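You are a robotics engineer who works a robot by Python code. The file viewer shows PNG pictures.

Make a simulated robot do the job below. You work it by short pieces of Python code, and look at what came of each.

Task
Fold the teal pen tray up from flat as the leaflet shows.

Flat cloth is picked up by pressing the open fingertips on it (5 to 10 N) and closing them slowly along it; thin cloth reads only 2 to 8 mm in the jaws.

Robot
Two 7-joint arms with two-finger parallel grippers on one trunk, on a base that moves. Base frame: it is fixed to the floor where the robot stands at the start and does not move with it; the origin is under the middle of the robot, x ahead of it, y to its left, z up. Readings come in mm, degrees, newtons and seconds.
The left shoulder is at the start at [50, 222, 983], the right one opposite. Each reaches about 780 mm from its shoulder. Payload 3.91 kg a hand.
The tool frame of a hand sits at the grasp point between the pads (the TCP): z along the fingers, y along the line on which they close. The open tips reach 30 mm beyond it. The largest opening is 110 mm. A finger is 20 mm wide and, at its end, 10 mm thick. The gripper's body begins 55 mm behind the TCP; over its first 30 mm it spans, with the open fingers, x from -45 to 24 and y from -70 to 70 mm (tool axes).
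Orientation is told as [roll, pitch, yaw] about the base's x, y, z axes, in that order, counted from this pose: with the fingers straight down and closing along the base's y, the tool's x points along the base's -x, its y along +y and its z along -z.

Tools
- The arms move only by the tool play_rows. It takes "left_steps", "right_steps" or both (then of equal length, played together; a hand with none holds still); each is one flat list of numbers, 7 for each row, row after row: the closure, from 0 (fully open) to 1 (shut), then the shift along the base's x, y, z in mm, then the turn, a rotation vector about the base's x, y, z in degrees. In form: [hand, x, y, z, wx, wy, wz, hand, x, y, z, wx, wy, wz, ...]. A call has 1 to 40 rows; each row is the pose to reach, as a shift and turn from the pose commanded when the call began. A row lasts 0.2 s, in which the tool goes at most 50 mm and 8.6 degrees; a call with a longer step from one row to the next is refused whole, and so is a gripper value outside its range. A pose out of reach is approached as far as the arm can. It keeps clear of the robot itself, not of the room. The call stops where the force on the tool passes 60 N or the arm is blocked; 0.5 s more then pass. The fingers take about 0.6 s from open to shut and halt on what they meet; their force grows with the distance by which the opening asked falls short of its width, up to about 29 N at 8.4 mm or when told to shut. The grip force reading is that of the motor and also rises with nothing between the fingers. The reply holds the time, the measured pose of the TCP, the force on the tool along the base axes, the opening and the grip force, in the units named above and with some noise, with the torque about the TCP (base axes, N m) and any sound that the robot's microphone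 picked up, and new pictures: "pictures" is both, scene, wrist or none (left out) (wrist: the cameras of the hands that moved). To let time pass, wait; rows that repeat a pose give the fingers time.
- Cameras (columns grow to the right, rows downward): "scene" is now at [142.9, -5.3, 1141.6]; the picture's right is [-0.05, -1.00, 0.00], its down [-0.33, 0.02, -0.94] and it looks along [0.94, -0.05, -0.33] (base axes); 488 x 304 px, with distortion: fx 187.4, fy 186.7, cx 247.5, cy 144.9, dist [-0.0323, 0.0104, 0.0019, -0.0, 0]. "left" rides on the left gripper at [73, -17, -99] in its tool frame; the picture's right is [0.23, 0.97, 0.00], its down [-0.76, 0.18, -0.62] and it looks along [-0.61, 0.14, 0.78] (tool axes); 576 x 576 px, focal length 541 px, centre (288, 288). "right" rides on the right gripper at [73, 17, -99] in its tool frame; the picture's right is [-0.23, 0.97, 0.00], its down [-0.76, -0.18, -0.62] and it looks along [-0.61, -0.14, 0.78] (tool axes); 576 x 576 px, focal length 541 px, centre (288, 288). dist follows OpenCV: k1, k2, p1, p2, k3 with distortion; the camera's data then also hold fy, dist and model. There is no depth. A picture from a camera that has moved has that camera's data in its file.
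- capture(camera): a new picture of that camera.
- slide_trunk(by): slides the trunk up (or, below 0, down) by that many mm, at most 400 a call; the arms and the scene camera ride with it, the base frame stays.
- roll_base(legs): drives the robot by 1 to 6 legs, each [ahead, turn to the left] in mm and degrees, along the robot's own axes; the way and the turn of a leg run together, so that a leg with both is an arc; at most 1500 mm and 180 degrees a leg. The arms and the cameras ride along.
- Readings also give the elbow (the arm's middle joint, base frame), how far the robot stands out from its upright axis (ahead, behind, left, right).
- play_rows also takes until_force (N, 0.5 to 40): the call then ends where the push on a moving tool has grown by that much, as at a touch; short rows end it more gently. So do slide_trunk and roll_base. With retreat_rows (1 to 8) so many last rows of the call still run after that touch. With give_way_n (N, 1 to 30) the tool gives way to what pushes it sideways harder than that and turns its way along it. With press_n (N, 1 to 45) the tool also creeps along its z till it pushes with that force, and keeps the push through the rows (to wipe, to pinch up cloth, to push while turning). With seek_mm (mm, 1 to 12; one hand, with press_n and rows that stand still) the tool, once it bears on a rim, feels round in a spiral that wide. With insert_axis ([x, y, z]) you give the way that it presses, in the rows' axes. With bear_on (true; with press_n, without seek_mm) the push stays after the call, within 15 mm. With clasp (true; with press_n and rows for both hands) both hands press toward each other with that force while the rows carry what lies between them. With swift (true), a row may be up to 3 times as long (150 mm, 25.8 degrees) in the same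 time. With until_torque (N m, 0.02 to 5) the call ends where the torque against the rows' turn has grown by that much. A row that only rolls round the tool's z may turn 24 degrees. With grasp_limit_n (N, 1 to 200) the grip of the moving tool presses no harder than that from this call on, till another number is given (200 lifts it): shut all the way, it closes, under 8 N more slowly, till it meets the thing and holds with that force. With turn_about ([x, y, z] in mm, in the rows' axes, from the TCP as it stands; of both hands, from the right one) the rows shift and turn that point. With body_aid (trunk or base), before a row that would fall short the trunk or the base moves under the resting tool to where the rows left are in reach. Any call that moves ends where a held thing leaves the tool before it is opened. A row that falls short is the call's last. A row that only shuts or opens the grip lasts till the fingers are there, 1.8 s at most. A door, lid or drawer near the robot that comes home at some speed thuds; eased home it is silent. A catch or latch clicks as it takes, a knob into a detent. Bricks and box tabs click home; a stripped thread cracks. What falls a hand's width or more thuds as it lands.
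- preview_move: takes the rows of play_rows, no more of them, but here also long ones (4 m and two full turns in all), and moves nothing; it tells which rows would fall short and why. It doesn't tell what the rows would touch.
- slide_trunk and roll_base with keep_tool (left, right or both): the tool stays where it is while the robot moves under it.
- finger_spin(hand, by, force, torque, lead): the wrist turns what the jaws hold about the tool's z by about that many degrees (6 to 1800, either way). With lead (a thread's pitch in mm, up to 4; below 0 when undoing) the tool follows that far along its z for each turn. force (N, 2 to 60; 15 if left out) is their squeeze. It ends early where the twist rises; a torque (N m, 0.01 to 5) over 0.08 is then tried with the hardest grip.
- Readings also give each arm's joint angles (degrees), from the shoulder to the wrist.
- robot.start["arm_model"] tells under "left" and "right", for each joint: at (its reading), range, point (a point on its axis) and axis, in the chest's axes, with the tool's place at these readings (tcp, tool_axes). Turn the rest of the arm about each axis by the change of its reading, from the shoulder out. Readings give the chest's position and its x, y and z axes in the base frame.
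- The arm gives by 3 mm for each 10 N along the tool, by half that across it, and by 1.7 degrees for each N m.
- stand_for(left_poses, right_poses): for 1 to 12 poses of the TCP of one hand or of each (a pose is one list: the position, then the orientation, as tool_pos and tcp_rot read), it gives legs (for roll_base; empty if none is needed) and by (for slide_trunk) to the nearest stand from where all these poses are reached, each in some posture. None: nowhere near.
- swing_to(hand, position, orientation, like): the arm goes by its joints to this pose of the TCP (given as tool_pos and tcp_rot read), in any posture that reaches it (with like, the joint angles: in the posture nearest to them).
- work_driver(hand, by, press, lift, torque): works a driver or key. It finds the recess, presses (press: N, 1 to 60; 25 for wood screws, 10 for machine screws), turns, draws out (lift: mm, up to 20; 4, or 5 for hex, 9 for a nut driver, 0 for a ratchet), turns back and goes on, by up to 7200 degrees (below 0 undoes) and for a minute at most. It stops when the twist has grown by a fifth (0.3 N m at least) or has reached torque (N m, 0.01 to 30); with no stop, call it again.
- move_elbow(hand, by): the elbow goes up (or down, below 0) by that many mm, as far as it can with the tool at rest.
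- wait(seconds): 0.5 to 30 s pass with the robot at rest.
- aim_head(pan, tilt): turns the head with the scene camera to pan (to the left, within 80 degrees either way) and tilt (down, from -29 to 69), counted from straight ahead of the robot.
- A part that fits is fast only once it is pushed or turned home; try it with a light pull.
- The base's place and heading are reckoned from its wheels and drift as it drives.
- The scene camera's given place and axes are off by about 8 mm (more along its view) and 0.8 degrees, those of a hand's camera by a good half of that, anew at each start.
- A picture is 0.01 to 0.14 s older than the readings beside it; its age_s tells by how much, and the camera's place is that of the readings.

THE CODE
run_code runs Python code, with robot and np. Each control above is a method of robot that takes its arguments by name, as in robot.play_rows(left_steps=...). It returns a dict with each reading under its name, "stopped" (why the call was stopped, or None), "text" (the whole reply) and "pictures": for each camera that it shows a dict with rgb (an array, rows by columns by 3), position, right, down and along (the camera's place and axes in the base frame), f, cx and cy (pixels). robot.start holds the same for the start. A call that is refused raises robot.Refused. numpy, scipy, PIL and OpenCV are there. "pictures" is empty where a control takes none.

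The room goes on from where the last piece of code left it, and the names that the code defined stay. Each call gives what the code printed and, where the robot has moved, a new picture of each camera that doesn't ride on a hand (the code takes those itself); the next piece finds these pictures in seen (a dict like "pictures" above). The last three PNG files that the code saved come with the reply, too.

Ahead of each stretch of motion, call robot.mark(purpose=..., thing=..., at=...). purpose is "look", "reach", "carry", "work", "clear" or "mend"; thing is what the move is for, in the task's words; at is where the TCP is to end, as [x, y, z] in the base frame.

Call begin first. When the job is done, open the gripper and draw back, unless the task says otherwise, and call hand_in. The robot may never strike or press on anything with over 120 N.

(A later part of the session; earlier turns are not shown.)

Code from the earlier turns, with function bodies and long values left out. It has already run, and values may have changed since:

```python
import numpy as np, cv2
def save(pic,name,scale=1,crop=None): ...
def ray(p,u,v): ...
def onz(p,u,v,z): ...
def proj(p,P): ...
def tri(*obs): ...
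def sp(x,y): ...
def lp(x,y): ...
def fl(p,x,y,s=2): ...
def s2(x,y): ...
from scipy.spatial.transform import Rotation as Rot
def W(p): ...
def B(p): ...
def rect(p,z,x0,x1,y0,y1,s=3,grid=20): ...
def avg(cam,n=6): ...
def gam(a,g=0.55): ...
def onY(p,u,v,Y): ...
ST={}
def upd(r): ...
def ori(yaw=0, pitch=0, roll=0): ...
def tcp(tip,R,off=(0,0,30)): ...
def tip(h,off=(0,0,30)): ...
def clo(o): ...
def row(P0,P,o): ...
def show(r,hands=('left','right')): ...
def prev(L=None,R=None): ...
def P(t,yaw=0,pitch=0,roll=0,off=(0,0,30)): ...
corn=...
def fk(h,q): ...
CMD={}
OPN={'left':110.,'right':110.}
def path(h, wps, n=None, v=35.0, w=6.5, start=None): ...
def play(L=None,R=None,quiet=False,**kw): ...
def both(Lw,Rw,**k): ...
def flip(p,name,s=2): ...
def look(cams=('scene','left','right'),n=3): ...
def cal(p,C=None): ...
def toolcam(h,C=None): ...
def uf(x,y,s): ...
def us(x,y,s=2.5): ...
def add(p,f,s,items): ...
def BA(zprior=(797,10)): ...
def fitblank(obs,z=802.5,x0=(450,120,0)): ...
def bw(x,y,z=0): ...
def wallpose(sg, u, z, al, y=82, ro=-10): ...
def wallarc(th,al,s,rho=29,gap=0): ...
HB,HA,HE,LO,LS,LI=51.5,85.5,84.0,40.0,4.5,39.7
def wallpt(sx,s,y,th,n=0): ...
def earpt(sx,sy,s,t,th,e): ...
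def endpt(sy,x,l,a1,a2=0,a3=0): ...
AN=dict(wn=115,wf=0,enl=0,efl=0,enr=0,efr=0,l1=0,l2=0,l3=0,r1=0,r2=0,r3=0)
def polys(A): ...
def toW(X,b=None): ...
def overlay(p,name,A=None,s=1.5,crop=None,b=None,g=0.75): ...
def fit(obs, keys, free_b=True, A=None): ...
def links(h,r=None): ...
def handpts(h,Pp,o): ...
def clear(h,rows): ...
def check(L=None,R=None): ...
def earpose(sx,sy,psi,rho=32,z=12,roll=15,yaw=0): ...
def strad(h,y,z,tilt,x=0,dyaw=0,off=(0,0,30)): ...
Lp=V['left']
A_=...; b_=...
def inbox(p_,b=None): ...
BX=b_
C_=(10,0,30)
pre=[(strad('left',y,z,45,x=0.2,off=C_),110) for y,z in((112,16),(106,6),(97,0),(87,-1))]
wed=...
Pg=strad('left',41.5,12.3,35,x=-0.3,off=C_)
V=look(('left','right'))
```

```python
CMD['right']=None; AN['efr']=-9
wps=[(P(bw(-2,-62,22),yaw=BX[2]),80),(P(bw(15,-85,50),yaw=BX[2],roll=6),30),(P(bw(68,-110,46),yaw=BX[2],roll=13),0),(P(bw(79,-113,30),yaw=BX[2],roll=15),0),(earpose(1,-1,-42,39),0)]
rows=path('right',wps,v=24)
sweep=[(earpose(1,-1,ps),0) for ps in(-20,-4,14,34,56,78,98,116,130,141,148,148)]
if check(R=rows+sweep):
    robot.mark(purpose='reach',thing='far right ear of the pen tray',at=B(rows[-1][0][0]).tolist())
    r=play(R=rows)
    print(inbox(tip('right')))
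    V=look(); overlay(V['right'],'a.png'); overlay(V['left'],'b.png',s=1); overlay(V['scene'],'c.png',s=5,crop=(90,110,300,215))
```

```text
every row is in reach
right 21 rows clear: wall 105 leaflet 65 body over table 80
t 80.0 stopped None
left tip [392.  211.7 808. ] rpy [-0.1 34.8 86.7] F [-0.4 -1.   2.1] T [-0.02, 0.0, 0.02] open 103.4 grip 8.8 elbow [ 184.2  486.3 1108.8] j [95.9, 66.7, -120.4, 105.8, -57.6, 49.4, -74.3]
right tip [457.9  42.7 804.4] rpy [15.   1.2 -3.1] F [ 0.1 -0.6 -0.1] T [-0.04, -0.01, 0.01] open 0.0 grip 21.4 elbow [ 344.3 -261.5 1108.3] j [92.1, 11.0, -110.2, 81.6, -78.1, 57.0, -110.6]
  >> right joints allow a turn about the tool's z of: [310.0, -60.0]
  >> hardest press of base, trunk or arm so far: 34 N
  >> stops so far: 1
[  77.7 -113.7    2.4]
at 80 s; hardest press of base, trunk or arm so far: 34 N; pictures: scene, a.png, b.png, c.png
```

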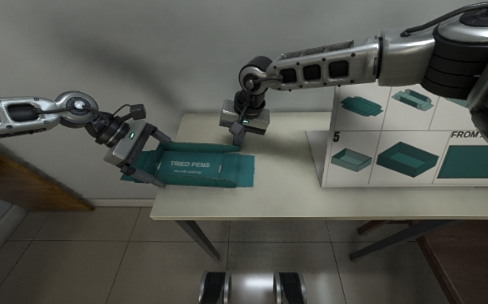

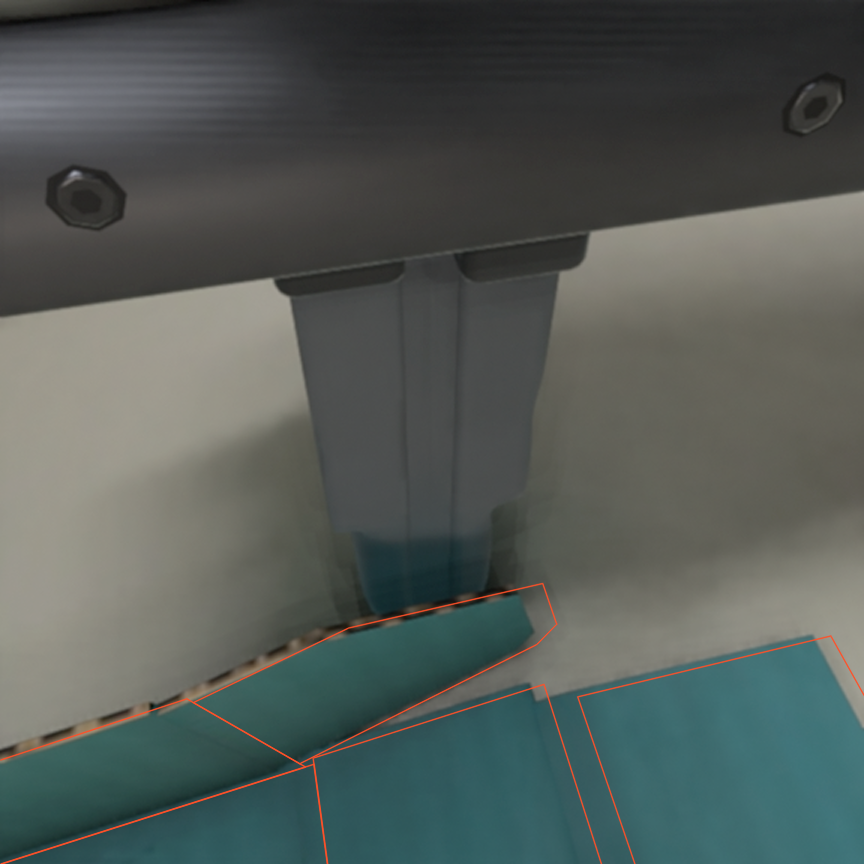

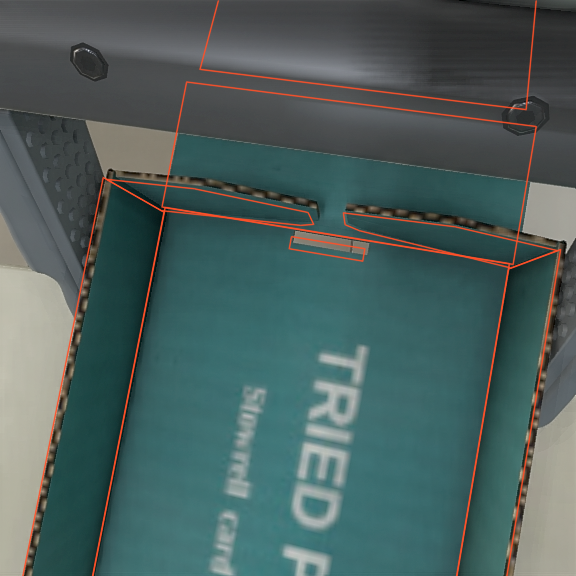

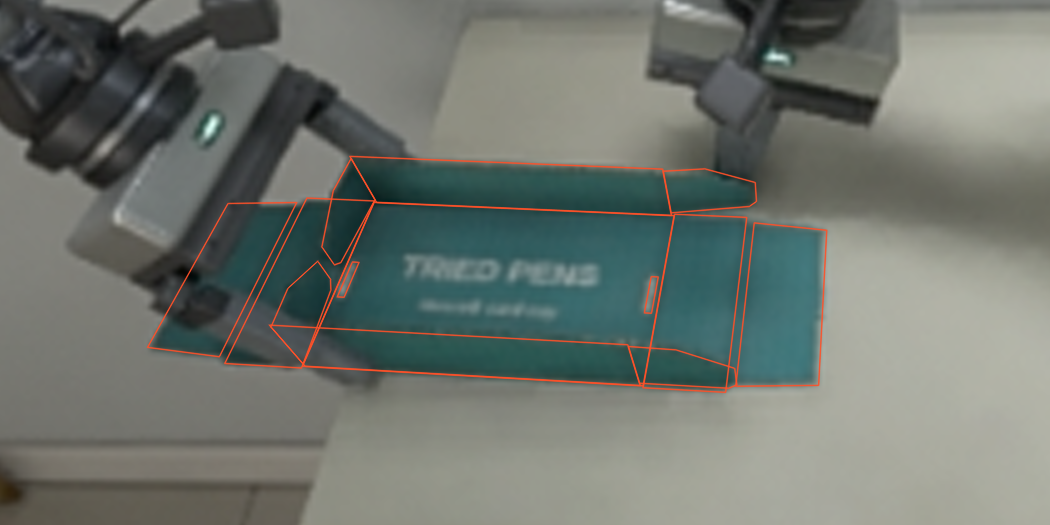

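```python
CMD['right']=None
Lp,Rp=V['left'],V['right']
b_,A_=fit([(Rp,lambda A:endpt(-1,52.5,41,0),uf(530,684,1.5)),(Rp,lambda A:endpt(-1,46.2,84.5,0),uf(813,636,1.5)),(Rp,lambda A:earpt(1,-1,23,47.2,90,A['efr']),uf(519,590,1.5)),(Lp,lambda A:np.array([0,81.1,0]),uf(331,242,1))],['efr'])
BX=b_
sweep=[(earpose(1,-1,ps),0) for ps in(-22,-4,14,34,56,78,98,116,130,141,148,148)]
robot.mark(purpose='work',thing='far right ear of the pen tray',at=B(sweep[-1][0][0]).tolist())
r=play(R=sweep); print(inbox(tip('right')))
V=look(('right','scene')); AN['efr']=170; overlay(V['right'],'a.png'); overlay(V['scene'],'c.png',s=5,crop=(90,110,300,215))
```

```text
box [387.6 163.6  -3.3] {'efr': -8.4} res [-0.5  0.4  1.1 -0.6 -2.5  1.3  0.4  3. ]
t 82.5 stopped None
left tip [391.9 211.6 808. ] rpy [-0.1 34.8 86.7] F [-1.1 -0.   3.7] T [0.01, -0.03, 0.01] open 103.4 grip 8.6 elbow [ 185.   488.2 1110.9] j [95.6, 66.5, -120.5, 105.6, -57.6, 49.1, -74.5]
right tip [418.9 104.5 814.2] rpy [15.   1.1 -3. ] F [ 0.6  0.  -0.7] T [-0.01, 0.05, 0.01] open 0.0 grip 21.9 elbow [ 344.9 -215.6 1121.8] j [93.5, 2.2, -110.0, 82.7, -79.9, 56.2, -99.9]
  >> right joints allow a turn about the tool's z of: [300.0, -70.0]
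  >> hardest press of base, trunk or arm so far: 34 N
  >> stops so far: 1
[ 34.6 -57.2  12.2]
at 83 s; hardest press of base, trunk or arm so far: 34 N; pictures: scene, a.png, c.png
```

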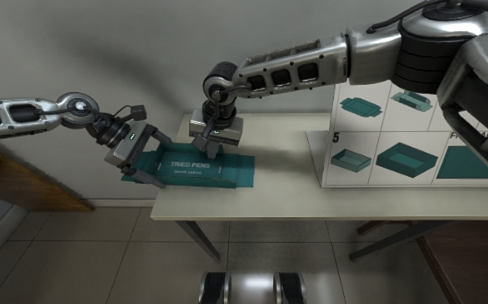

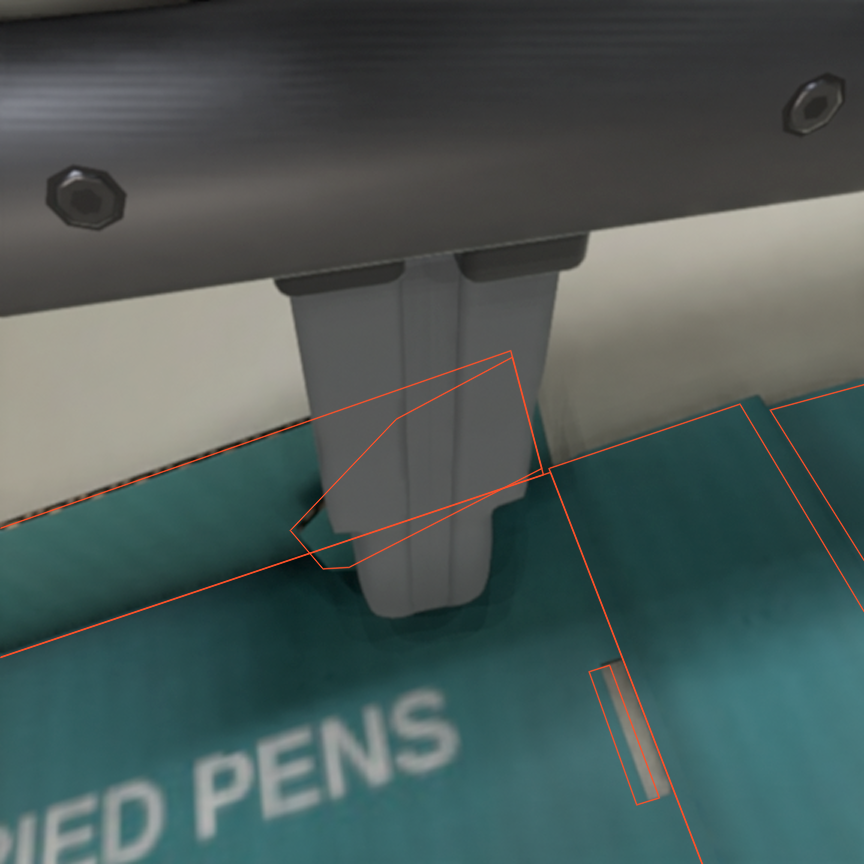

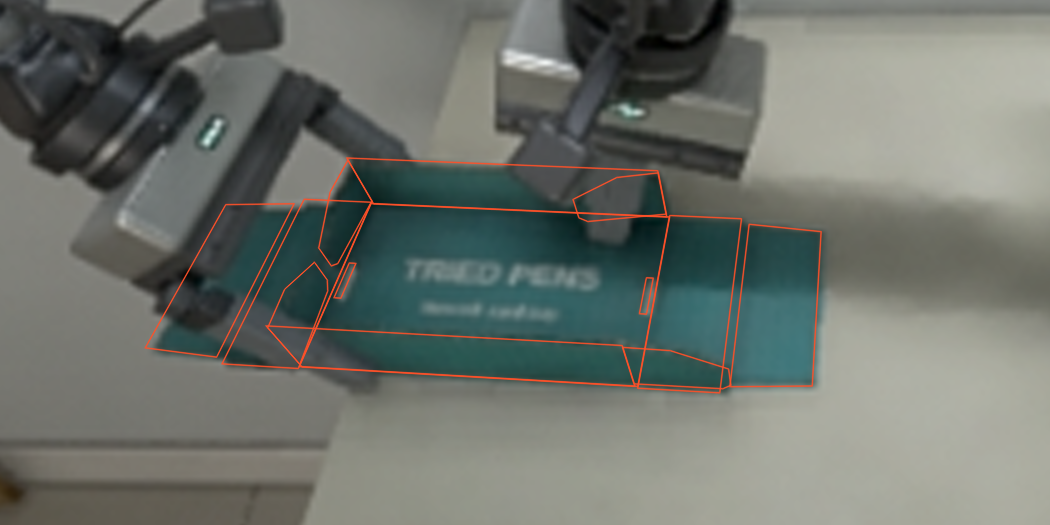

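```python
BX=np.array([387.4,162.0,-3.2]); AN['efr']=85
wps=[(earpose(1,-1,112),0),(earpose(1,-1,72,36,17),0),(P(bw(-12,-120,41),yaw=BX[2],roll=15),0),(P(bw(-52,-120,46),yaw=BX[2],roll=15),0),(P(bw(-72,-118,35),yaw=BX[2],roll=15),0),(earpose(-1,-1,-32,38),0)]
rows=path('right',wps,v=25)
sweep=[(earpose(-1,-1,ps),0) for ps in(-10,12,34,56,78,98,116,130,141,148,148)]
if check(R=rows+sweep):
    robot.mark(purpose='work',thing='near right ear of the pen tray',at=B(sweep[-1][0][0]).tolist())
    r=play(R=rows+sweep); print(inbox(tip('right')))
    V=look(('right','scene')); AN['enr']=170; overlay(V['right'],'a.png'); overlay(V['scene'],'c.png',s=5,crop=(90,110,300,215))
```

```text
every row is in reach
right 21 rows clear: wall 155 leaflet 70 body over table 80
t 86.9 stopped None
left tip [392.2 211.8 808. ] rpy [-0.1 34.8 86.7] F [-0.  -0.7  3.8] T [0.02, 0.06, -0.05] open 103.4 grip 8.6 elbow [ 184.7  486.7 1111. ] j [95.5, 66.4, -120.5, 105.5, -57.5, 49.0, -74.6]
right tip [349.7 107.5 815.3] rpy [15.   1.1 -3. ] F [ 0.3 -1.1 -0.6] T [0.0, 0.0, -0.01] open 0.0 grip 22.3 elbow [ 344.4 -217.6 1138.3] j [96.8, 2.3, -112.2, 98.0, -86.8, 52.5, -83.0]
  >> right joints allow a turn about the tool's z of: [290.0, -90.0]
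  >> hardest press of base, trunk or arm so far: 34 N
  >> stops so far: 1
[-34.6 -56.5  13.3]
at 87 s; hardest press of base, trunk or arm so far: 34 N; pictures: scene, a.png, c.png
```

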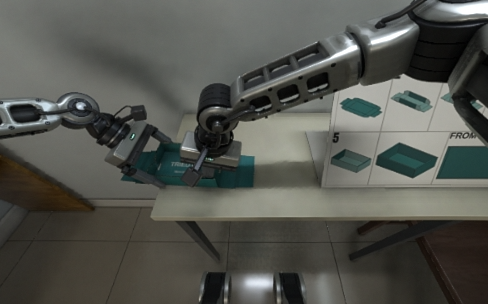

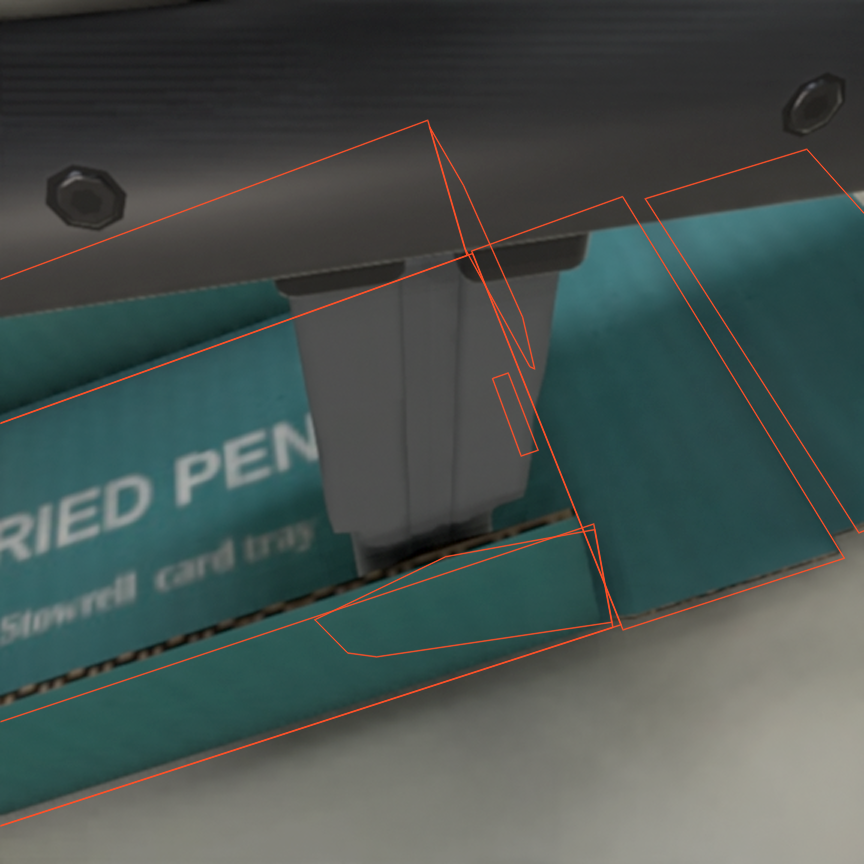

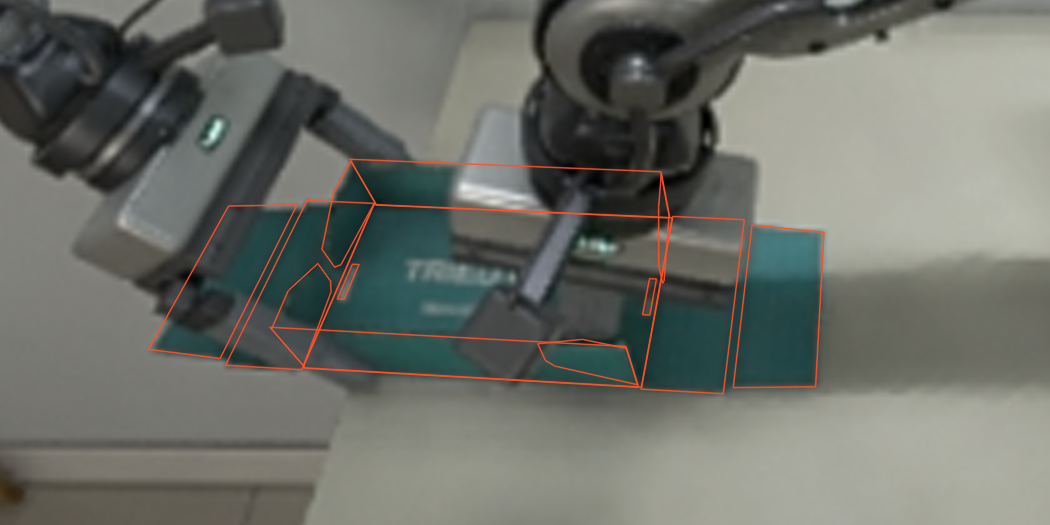

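```python
AN['enr']=85; CMD['left']=CMD['right']=None
BX0=BX.copy()
gl=(inbox(ST['left'][0]),Rot.from_euler('z',-BX[2],degrees=True).as_matrix()@ST['left'][1])
def holdpose(g,b,dz=0):
    Rb=Rot.from_euler('z',b[2],degrees=True).as_matrix(); return (np.array([b[0],b[1],802+dz])+Rb@g[0],Rb@g[1])
w1=[(earpose(-1,-1,112),0),(earpose(-1,-1,78,36,22),0),(P(bw(-14,-125,50),yaw=-20,roll=18),0)]
BX=np.array([355,134.,0])
def flap(u,z,tilt,h='right',x=0): return strad(h,(1 if h=='left' else -1)*(HA+u),z,tilt,x=x,off=C_)
w2=[(strad('right',-160,58,24,dyaw=35),20),(flap(99,42,28),50)]
Rr=path('right',w1+w2,v=26,w=7); n=len(Rr)
OPN['left']=97
Lr=[(ST['left'],97)]*(n-8)+path('left',[(holdpose(gl,BX0+(BX-BX0)*0.1,12),97),(holdpose(gl,BX,24),97)],n=8)
if check(Lr,Rr):
    robot.mark(purpose='carry',thing='teal pen tray',at=B(Lr[-1][0][0]).tolist())
    r=play(Lr,Rr,grasp_limit_n=22)
    print(inbox(tip('right',C_)))
    def toW(X,b=None):
        b=BX if b is None else b
        return np.array([b[0],b[1],802.+DZ])+Rot.from_euler('z',b[2],degrees=True).apply(X)
    DZ=24
    V=look(); overlay(V['right'],'a.png'); overlay(V['left'],'b.png',s=1); overlay(V['scene'],'c.png',s=5,crop=(100,110,340,225))
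```

```text
every row is in reach
left 18 rows clear: wall 149 leaflet 344 body over table 51
right 18 rows clear: wall 156 leaflet 5 body over table 80
t 91.6 stopped None
left tip [354.2 181.1 829.6] rpy [ 0.1 34.9 89.9] F [-0.2 -0.6  0.1] T [-0.0, -0.01, 0.01] open 102.6 grip 19.3 elbow [ 164.2  498.  1115.4] j [100.0, 70.6, -121.5, 118.7, -66.0, 46.2, -59.2]
right tip [354.  -58.3 838.6] rpy [ -0.2  27.8 -90. ] F [-1.  -0.3  0.9] T [-0.02, 0.01, 0.04] open 49.8 grip 0.0 elbow [ 273.6 -410.9 1157.1] j [105.2, 41.9, -123.2, 121.6, -81.8, 38.1, -19.9]
  >> left joints allow a turn about the tool's z of: [110.0, -240.0]
  >> right joints allow a turn about the tool's z of: [210.0, -150.0]
  >> hardest press of base, trunk or arm so far: 34 N
  >> stops so far: 1
[  -1.  -183.4   41.2]
at 92 s; hardest press of base, trunk or arm so far: 34 N; pictures: scene, a.png, b.png, c.png
```

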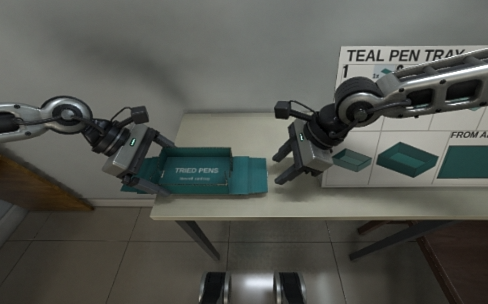

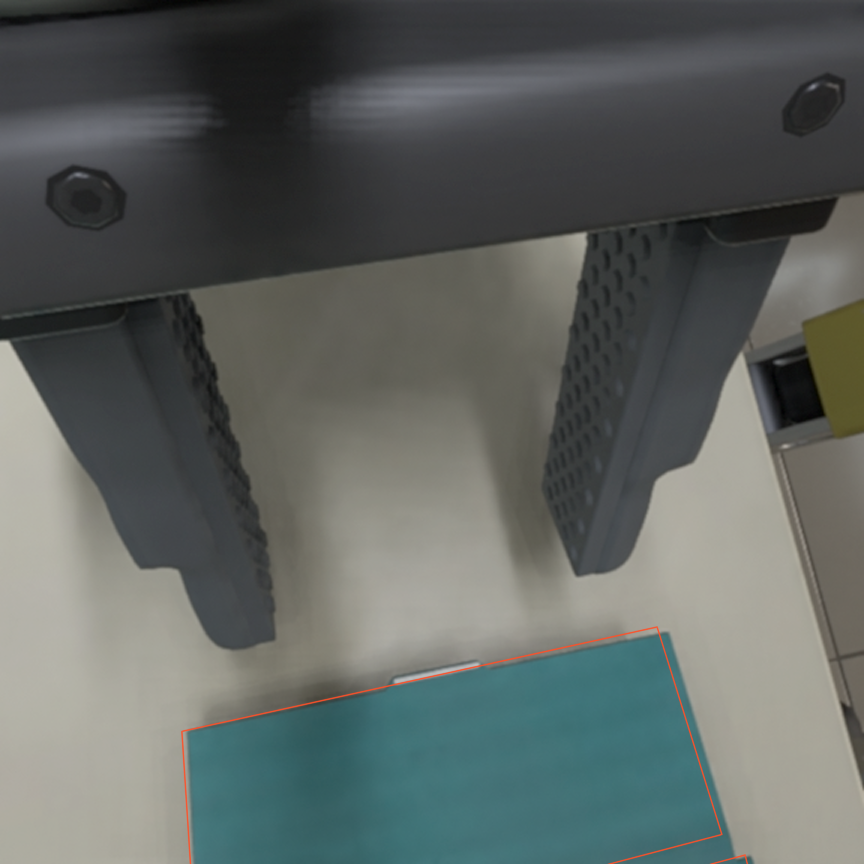

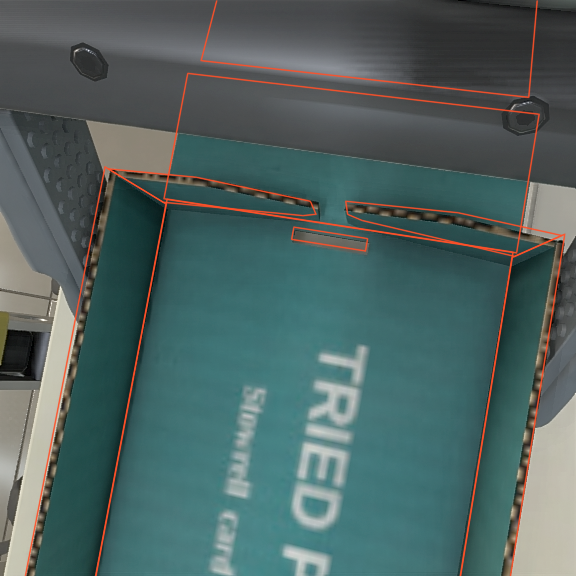

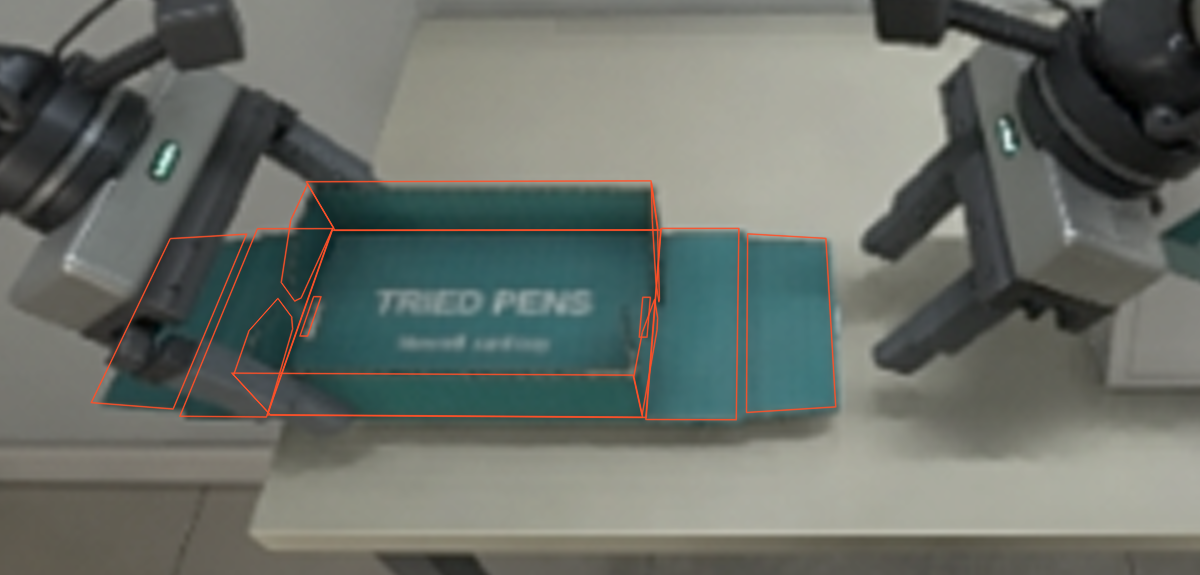

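```python
CMD['left']=CMD['right']=None
BX=np.array([353.5,133.5,0.]); P0=ST['left']
Lr=[((P0[0]-[0,0,d],P0[1]),97) for d in(0,0,0,4,12,19,22.5)]
Rr=[(flap(u,z,t),50) for u,z,t in((96,33,28),(89,21,29),(82,13,30),(79,12,30),(78,12,30),(77,12,30),(75,12.5,30))]
up=[(flap(u,z,30),50) for u,z in((70,15),(62,18),(52,21),(42,24))]
if check(Lr,Rr+up):
    robot.mark(purpose='work',thing='right end wall of the pen tray',at=B(flap(0,33,25)[0]).tolist())
    r=play(Lr,Rr+up)
    DZ=0; AN['r1']=42
    V=look(); overlay(V['right'],'a.png'); overlay(V['left'],'b.png',s=1); overlay(V['scene'],'c.png',s=5,crop=(100,110,340,225))
```

```text
every row is in reach
left 11 rows clear: wall 193 leaflet 340 body over table 50
right 11 rows clear: wall 202 leaflet 7 body over table 59
t 94.3 stopped None
left tip [355.9 185.6 808.8] rpy [ 0.1 34.7 89.9] F [0.4 6.1 0.5] T [0.14, -0.11, 0.06] open 102.7 grip 18.6 elbow [ 170.5  493.5 1110.6] j [96.8, 69.6, -122.3, 117.1, -67.4, 43.4, -60.6]
right tip [354.4  -5.6 821. ] rpy [  0.   29.3 -89.9] F [ 0.2 -6.1  1.6] T [-0.09, 0.03, -0.14] open 49.8 grip 0.1 elbow [ 307.  -363.6 1147.4] j [101.1, 31.5, -122.1, 117.4, -88.4, 33.2, -9.6]
  >> left joints allow a turn about the tool's z of: [110.0, -240.0]
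  >> right joints allow a turn about the tool's z of: [220.0, -160.0]
  >> hardest press of base, trunk or arm so far: 34 N
  >> stops so far: 1
at 94 s; hardest press of base, trunk or arm so far: 34 N; pictures: scene, a.png, b.png, c.png
```

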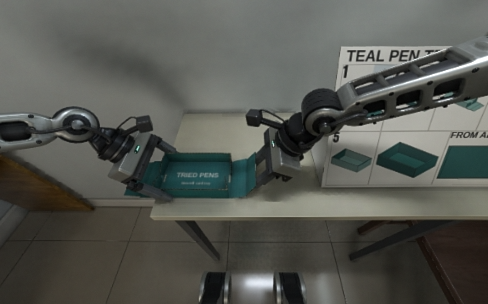

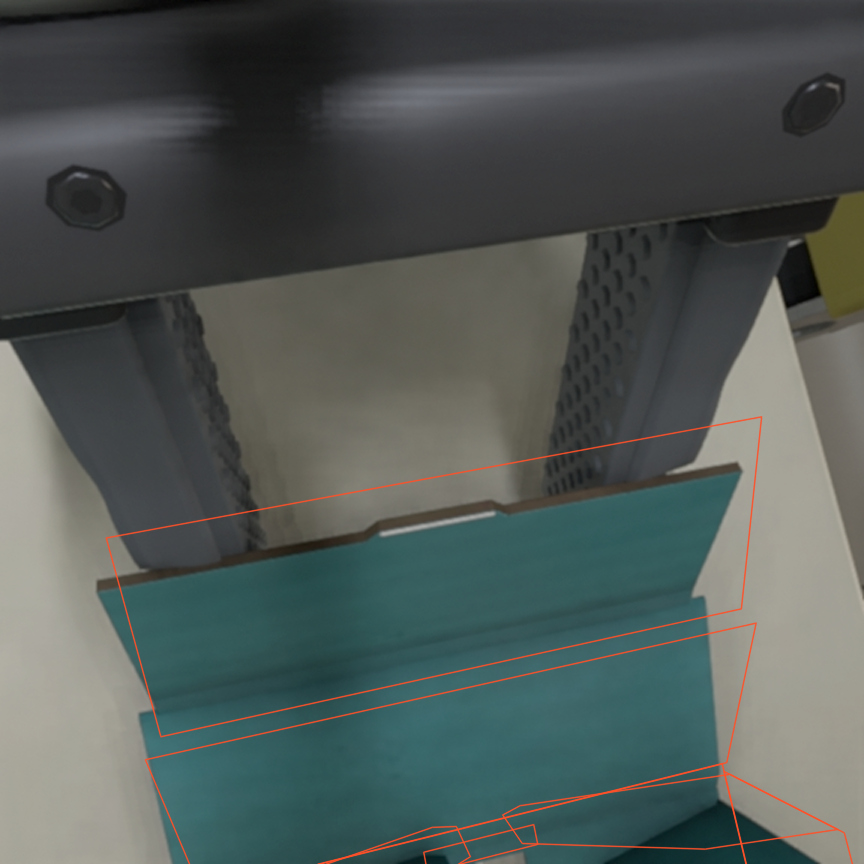

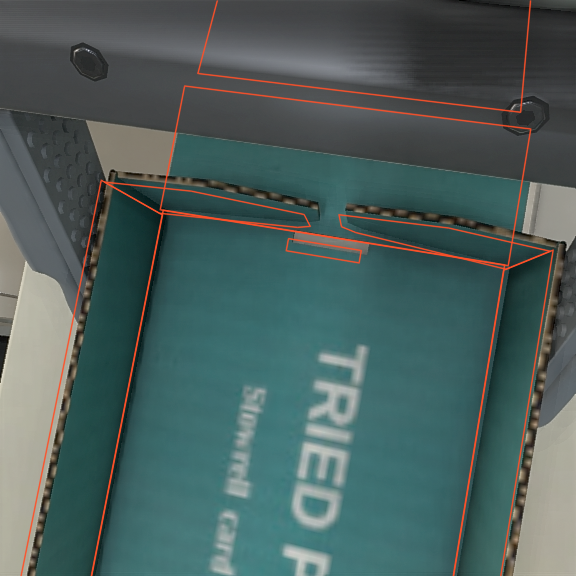

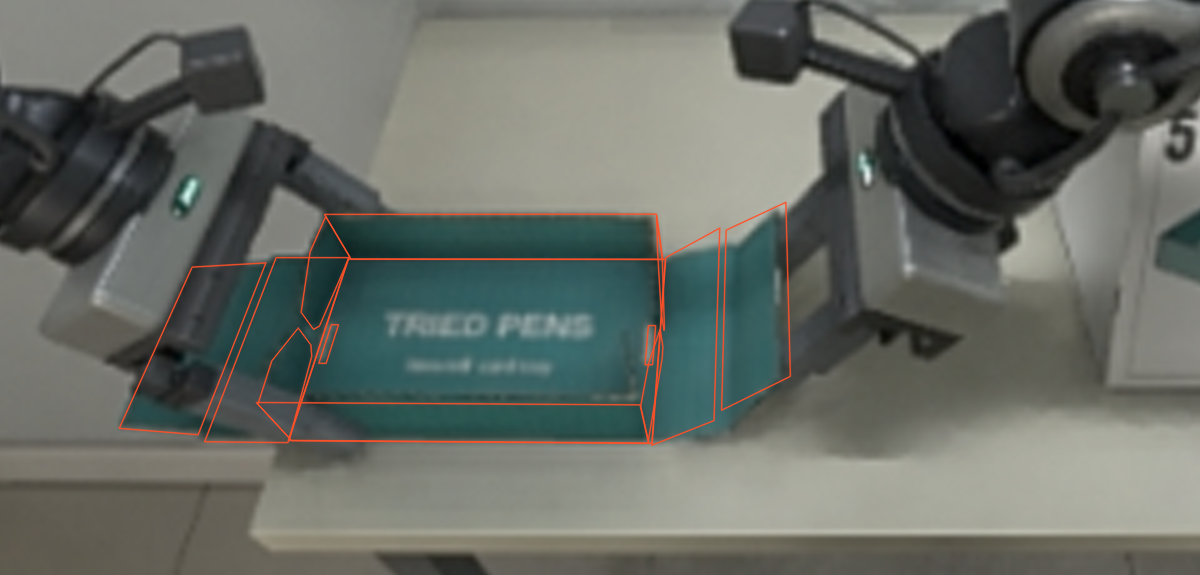

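```python
Lp,Rp=V['left'],V['right']
f_=lambda x,l:(lambda A:endpt(-1,x,l,A['r1'],A['r2'],A['r2']))
AN.update(r1=20,r2=20)
b_,A_=fit([(Rp,f_(52.5,41),uf(139,714,1.5)),(Rp,f_(-52.5,41),uf(705,597,1.5)),(Rp,f_(46.2,84.5),uf(97,587,1.5)),(Rp,f_(-46.2,84.5),uf(740,467,1.5)),(Rp,f_(-52.5,0),uf(719,800,1.5)),(Lp,lambda A:np.array([0,81.1,0]),uf(331,242,1))],['r1','r2'])
A_['r3']=A_['r2']
for l in(40,44.5,84.5): print(endpt(-1,0,l,A_['r1'],A_['r2'],A_['r3'])+[0,HA,0])
print(inbox(tip('right',C_),b_)+[0,HA,0])
overlay(Rp,'a.png',A=A_,b=b_); overlay(V['scene'],'c.png',s=9,crop=(190,135,290,210),A=A_,b=b_)
```

```text
box [356.5 137.5  -0.1] {'r1': 19.8, 'r2': 20.6} res [-1.7 -3.2  1.1 -0.6 -2.5 -0.9  1.   0.5  0.5  9.1 -4.6  3.3]
[  0.  -37.6  13.6]
[  0.  -41.   16.5]
[  0.  -60.4  51.5]
[ -1.9 -49.   23.9]
at 94 s; hardest press of base, trunk or arm so far: 34 N; pictures: a.png, c.png
```

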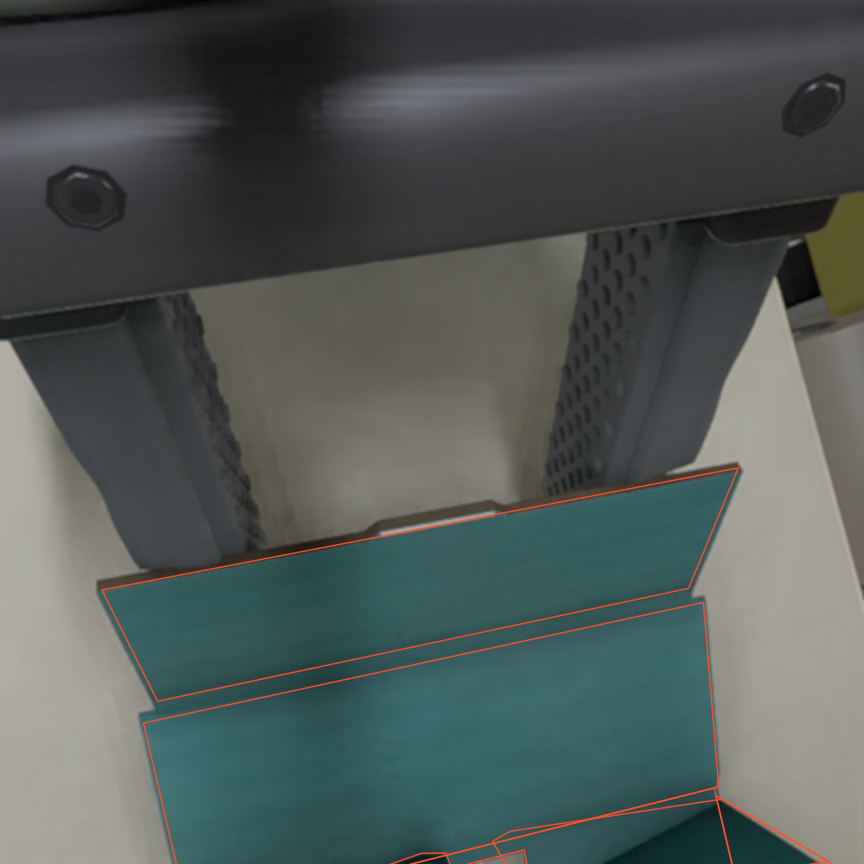

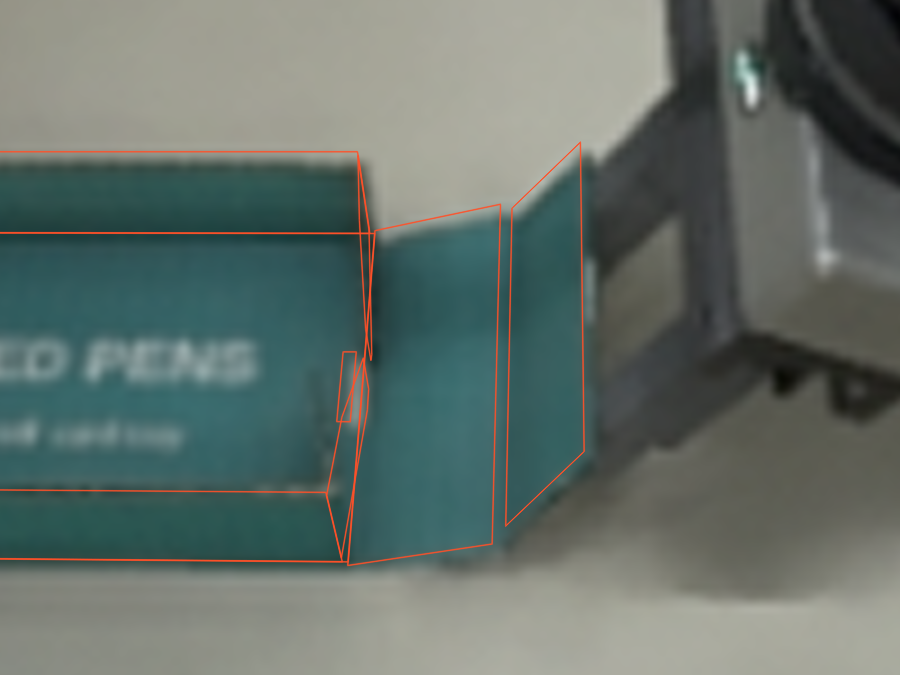

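```python
BX=np.array([354.5,134.5,0.])
arc=[(flap(ro*np.cos(np.radians(a)),ro*np.sin(np.radians(a)),t),50) for a,ro,t in((34,53,30),(43,53,30),(53,52.5,29),(63,52,28),(73,51,26),(82,50,24),(89,50,22))]
if check(R=arc):
    r=play(R=arc+arc[-1:]); print(r.get('right_mean force'),inbox(tip('right',C_))+[0,HA,0])
    AN.update(r1=88,r2=5,r3=5)
    V=look(); overlay(V['right'],'a.png'); overlay(V['scene'],'c.png',s=5,crop=(100,110,340,225))
```

```text
every row is in reach
right 7 rows clear: wall 200 leaflet 52 body over table 77
t 96.1 stopped None
left tip [356.2 182.9 808.5] rpy [-0.1 34.7 90.1] F [ 0.4  6.1 -0.4] T [0.07, -0.16, 0.2] open 102.6 grip 18.8 elbow [ 170.5  493.5 1110.6] j [96.5, 69.6, -122.5, 117.1, -67.6, 42.8, -60.5]
right tip [355.2  36.2 850. ] rpy [ -0.   21.6 -90. ] F [-0.8 -6.6  4.4] T [-0.11, 0.01, -0.12] open 49.7 grip 0.1 elbow [ 328.2 -305.9 1181.6] j [106.2, 19.0, -117.8, 112.4, -82.2, 42.4, -2.7]
  >> right joints allow a turn about the tool's z of: [230.0, -170.0]
  >> hardest press of base, trunk or arm so far: 34 N
  >> stops so far: 1
None [ 0.7 -3.5 51.7]
at 96 s; hardest press of base, trunk or arm so far: 34 N; pictures: scene, a.png, c.png
```

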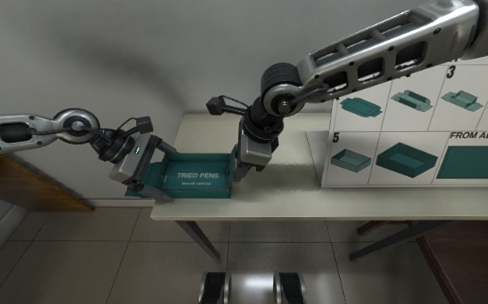

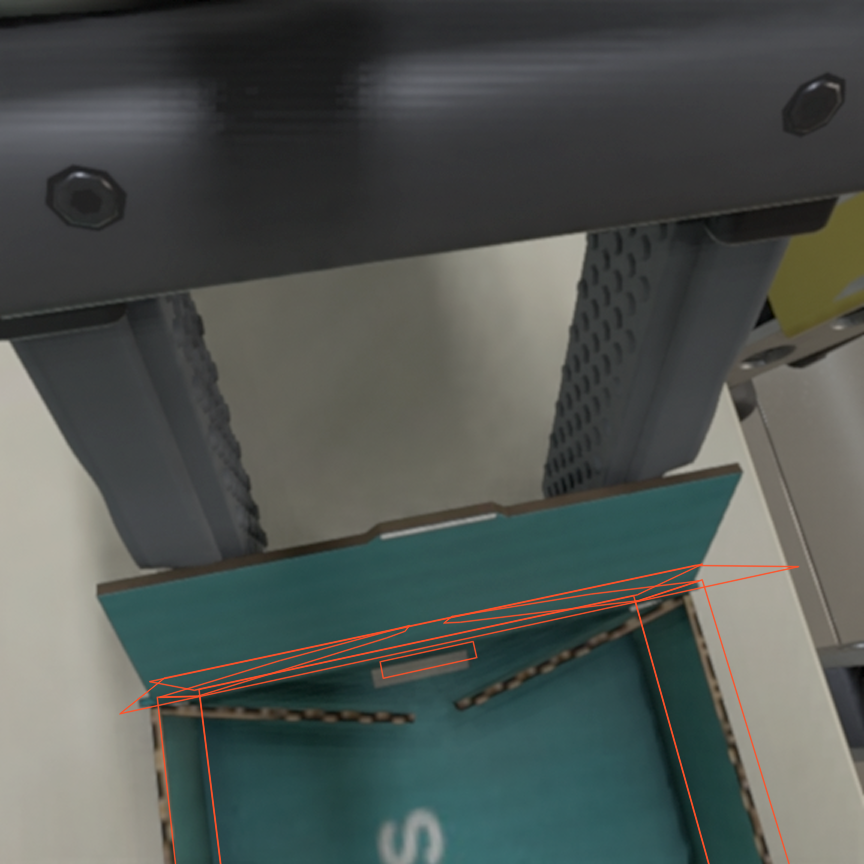

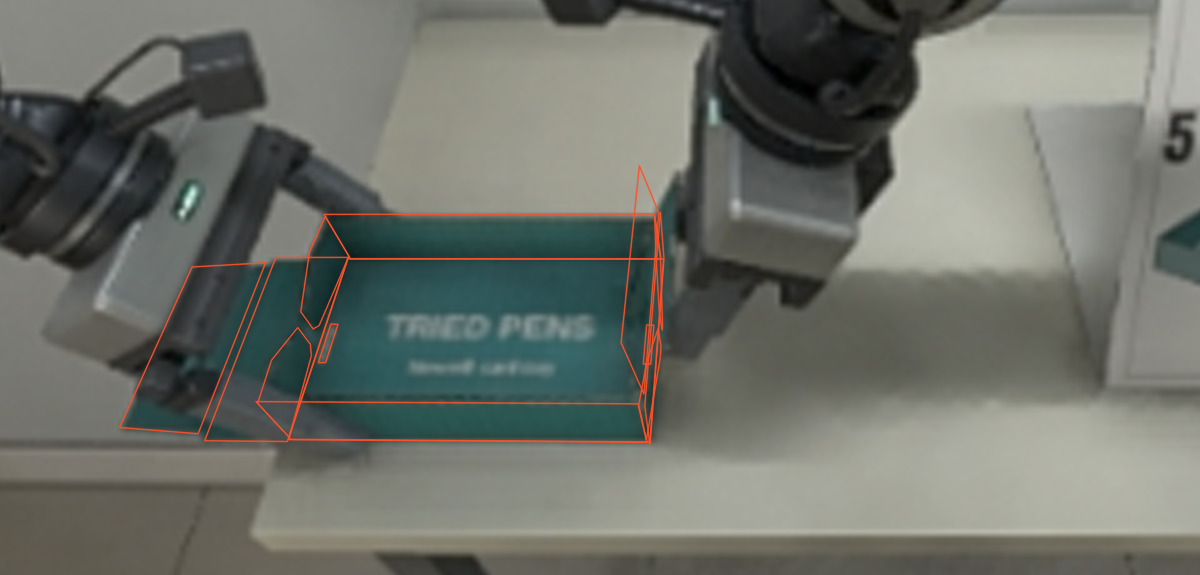

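```python
rows=[(flap(u,z,t),o) for u,z,t,o in((5,55,22,50),(14,54,22,50),(24,50,22,80),(26,48,22,110),(22,48,22,110),(14,48,22,110))]
if check(R=rows):
    robot.mark(purpose='reach',thing='long walls of the pen tray',at=B(rows[-1][0][0]).tolist())
    r=play(R=rows); print(inbox(tip('right',C_))+[0,HA,0])
    AN.update(r1=45,r2=0,r3=0,enr=103,efr=103)
    V=look(); overlay(V['right'],'a.png'); overlay(V['scene'],'c.png',s=5,crop=(100,110,340,225))
```

```text
every row is in reach
right 6 rows clear: wall 186 leaflet 83 body over table 107
t 97.7 stopped None
left tip [354.8 180.8 808.1] rpy [ 0.2 34.9 89.8] F [-0.2  0.2  0.2] T [0.02, -0.0, -0.02] open 102.6 grip 19.5 elbow [ 173.5  492.9 1111.3] j [96.4, 69.3, -122.3, 117.1, -67.1, 43.0, -60.9]
right tip [356.   24.3 844.7] rpy [  0.   21.7 -90. ] F [ 0.2 -0.2  0.2] T [-0.0, -0.02, -0.02] open 109.8 grip 0.1 elbow [ 322.4 -316.4 1175.2] j [105.7, 21.1, -118.5, 113.8, -83.5, 42.0, -3.3]
  >> right joints allow a turn about the tool's z of: [220.0, -170.0]
  >> hardest press of base, trunk or arm so far: 34 N
  >> stops so far: 1
[  1.5 -15.4  46.4]
at 98 s; hardest press of base, trunk or arm so far: 34 N; pictures: scene, a.png, c.png
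```

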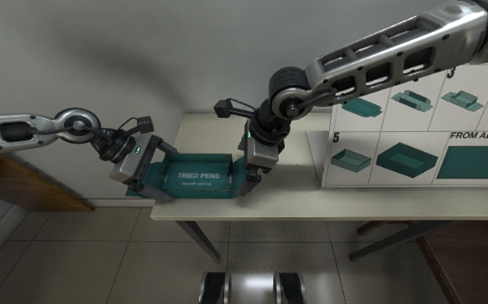

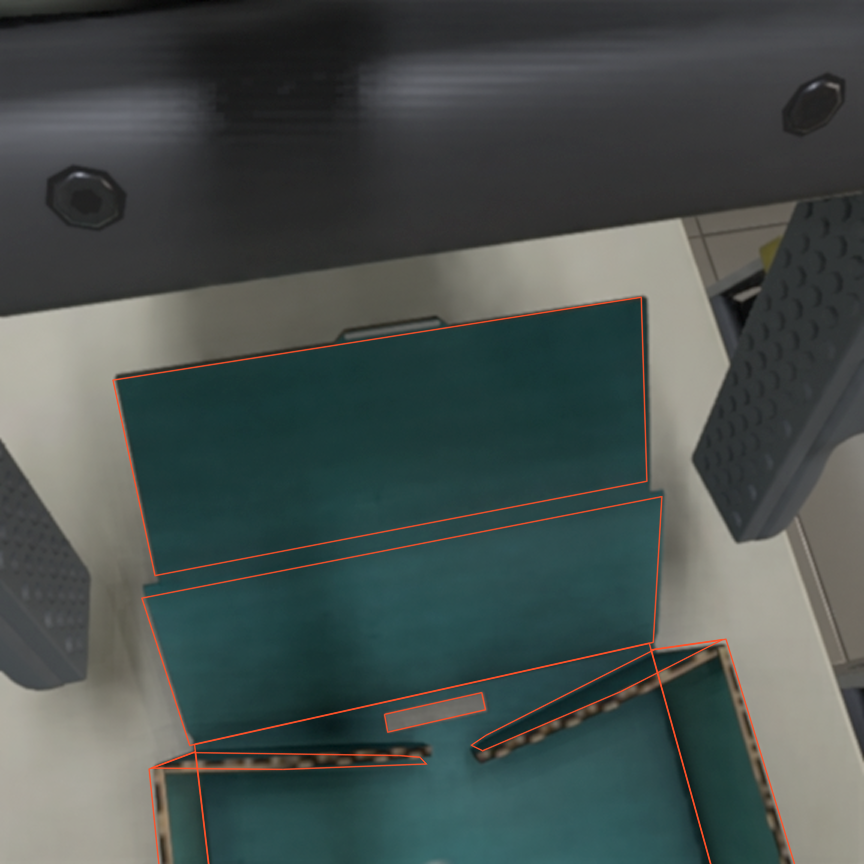

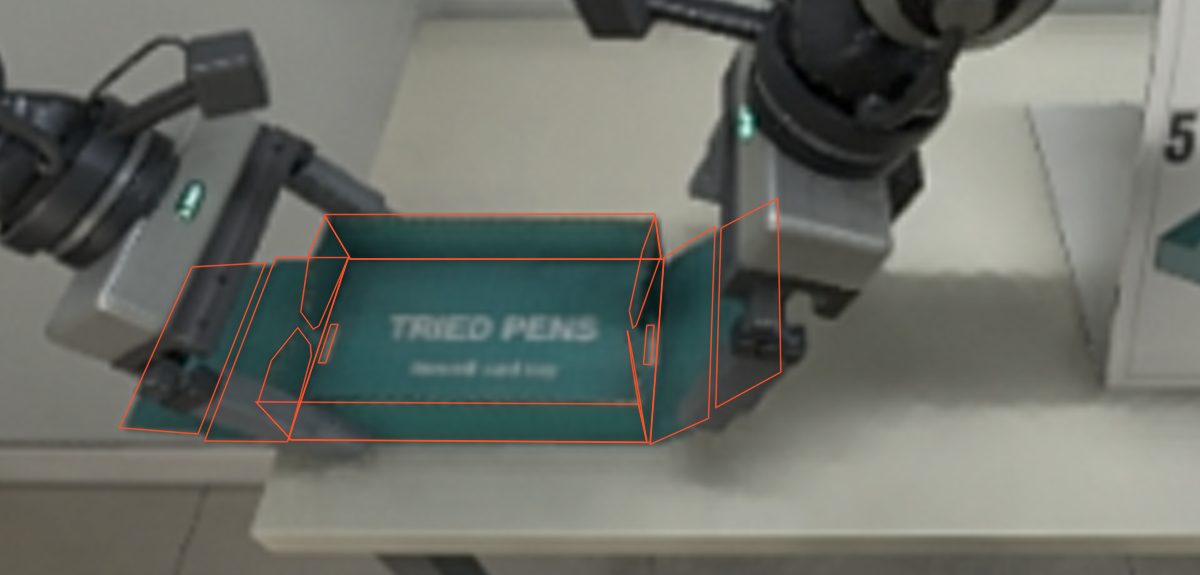

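```python
CMD['right']=None
rows=path('right',[(flap(-18,36,22,x=-0.2),110),(flap(-39,20,22,x=-0.2),110),(flap(-42.5,8.5,22,x=-0.2),110)],v=14)
if check(R=rows):
    robot.mark(purpose='reach',thing='long walls of the pen tray',at=B(rows[-1][0][0]).tolist())
    r=play(R=rows); print(inbox(tip('right',C_))+[0,HA,0])
    V=look(('right',)); overlay(V['right'],'a.png')
# finger profile from the picture of the shut left fingers
tc=toolcam('left')
for x,y in((368,463),(397,472),(399,535),(412,563),(437,570),(470,577),(505,577),(519,550),(527,496),(547,495),(345,235),(593,283)):
    o,d=ray(tc,*uf(x,y,1.5)); print((x,y),o+d*(10-o[0])/d[0])
```

```text
every row is in reach
right 8 rows clear: wall 186 leaflet 86 body over table 68
t 99.7 stopped None
left tip [354.9 180.9 808.1] rpy [ 0.2 34.9 89.8] F [ 0.1 -0.7  0.2] T [0.02, -0.0, 0.03] open 102.6 grip 18.8 elbow [ 170.9  493.3 1111.8] j [96.5, 69.4, -122.3, 117.1, -67.1, 43.1, -60.8]
right tip [353.5  81.9 806.4] rpy [  0.   22.1 -89.9] F [ 0.1 -0.8  0.8] T [0.03, -0.0, 0.01] open 109.8 grip 0.1 elbow [ 341.  -253.3 1151.9] j [100.4, 9.1, -119.5, 104.7, -87.4, 38.5, 2.5]
  >> right joints allow a turn about the tool's z of: [230.0, -170.0]
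  >> hardest press of base, trunk or arm so far: 34 N
  >> stops so far: 1
[-1.  42.1  8.2]
(368, 463) [10.  13.5 -0.8]
(397, 472) [10.   9.   0.2]
(399, 535) [10.   9.4 19.2]
(412, 563) [10.   7.3 28.2]
(437, 570) [10.   2.7 29. ]
(470, 577) [10.  -3.4 29.1]
(505, 577) [10.  -9.6 26.5]
(519, 550) [ 10.  -11.3  16.3]
(527, 496) [ 10.  -11.2   0.1]
(547, 495) [ 10.  -14.1  -1.1]
(345, 235) [ 10.   13.2 -44.3]
(593, 283) [ 10.  -14.7 -42.7]
at 100 s; hardest press of base, trunk or arm so far: 34 N; pictures: scene, a.png
```

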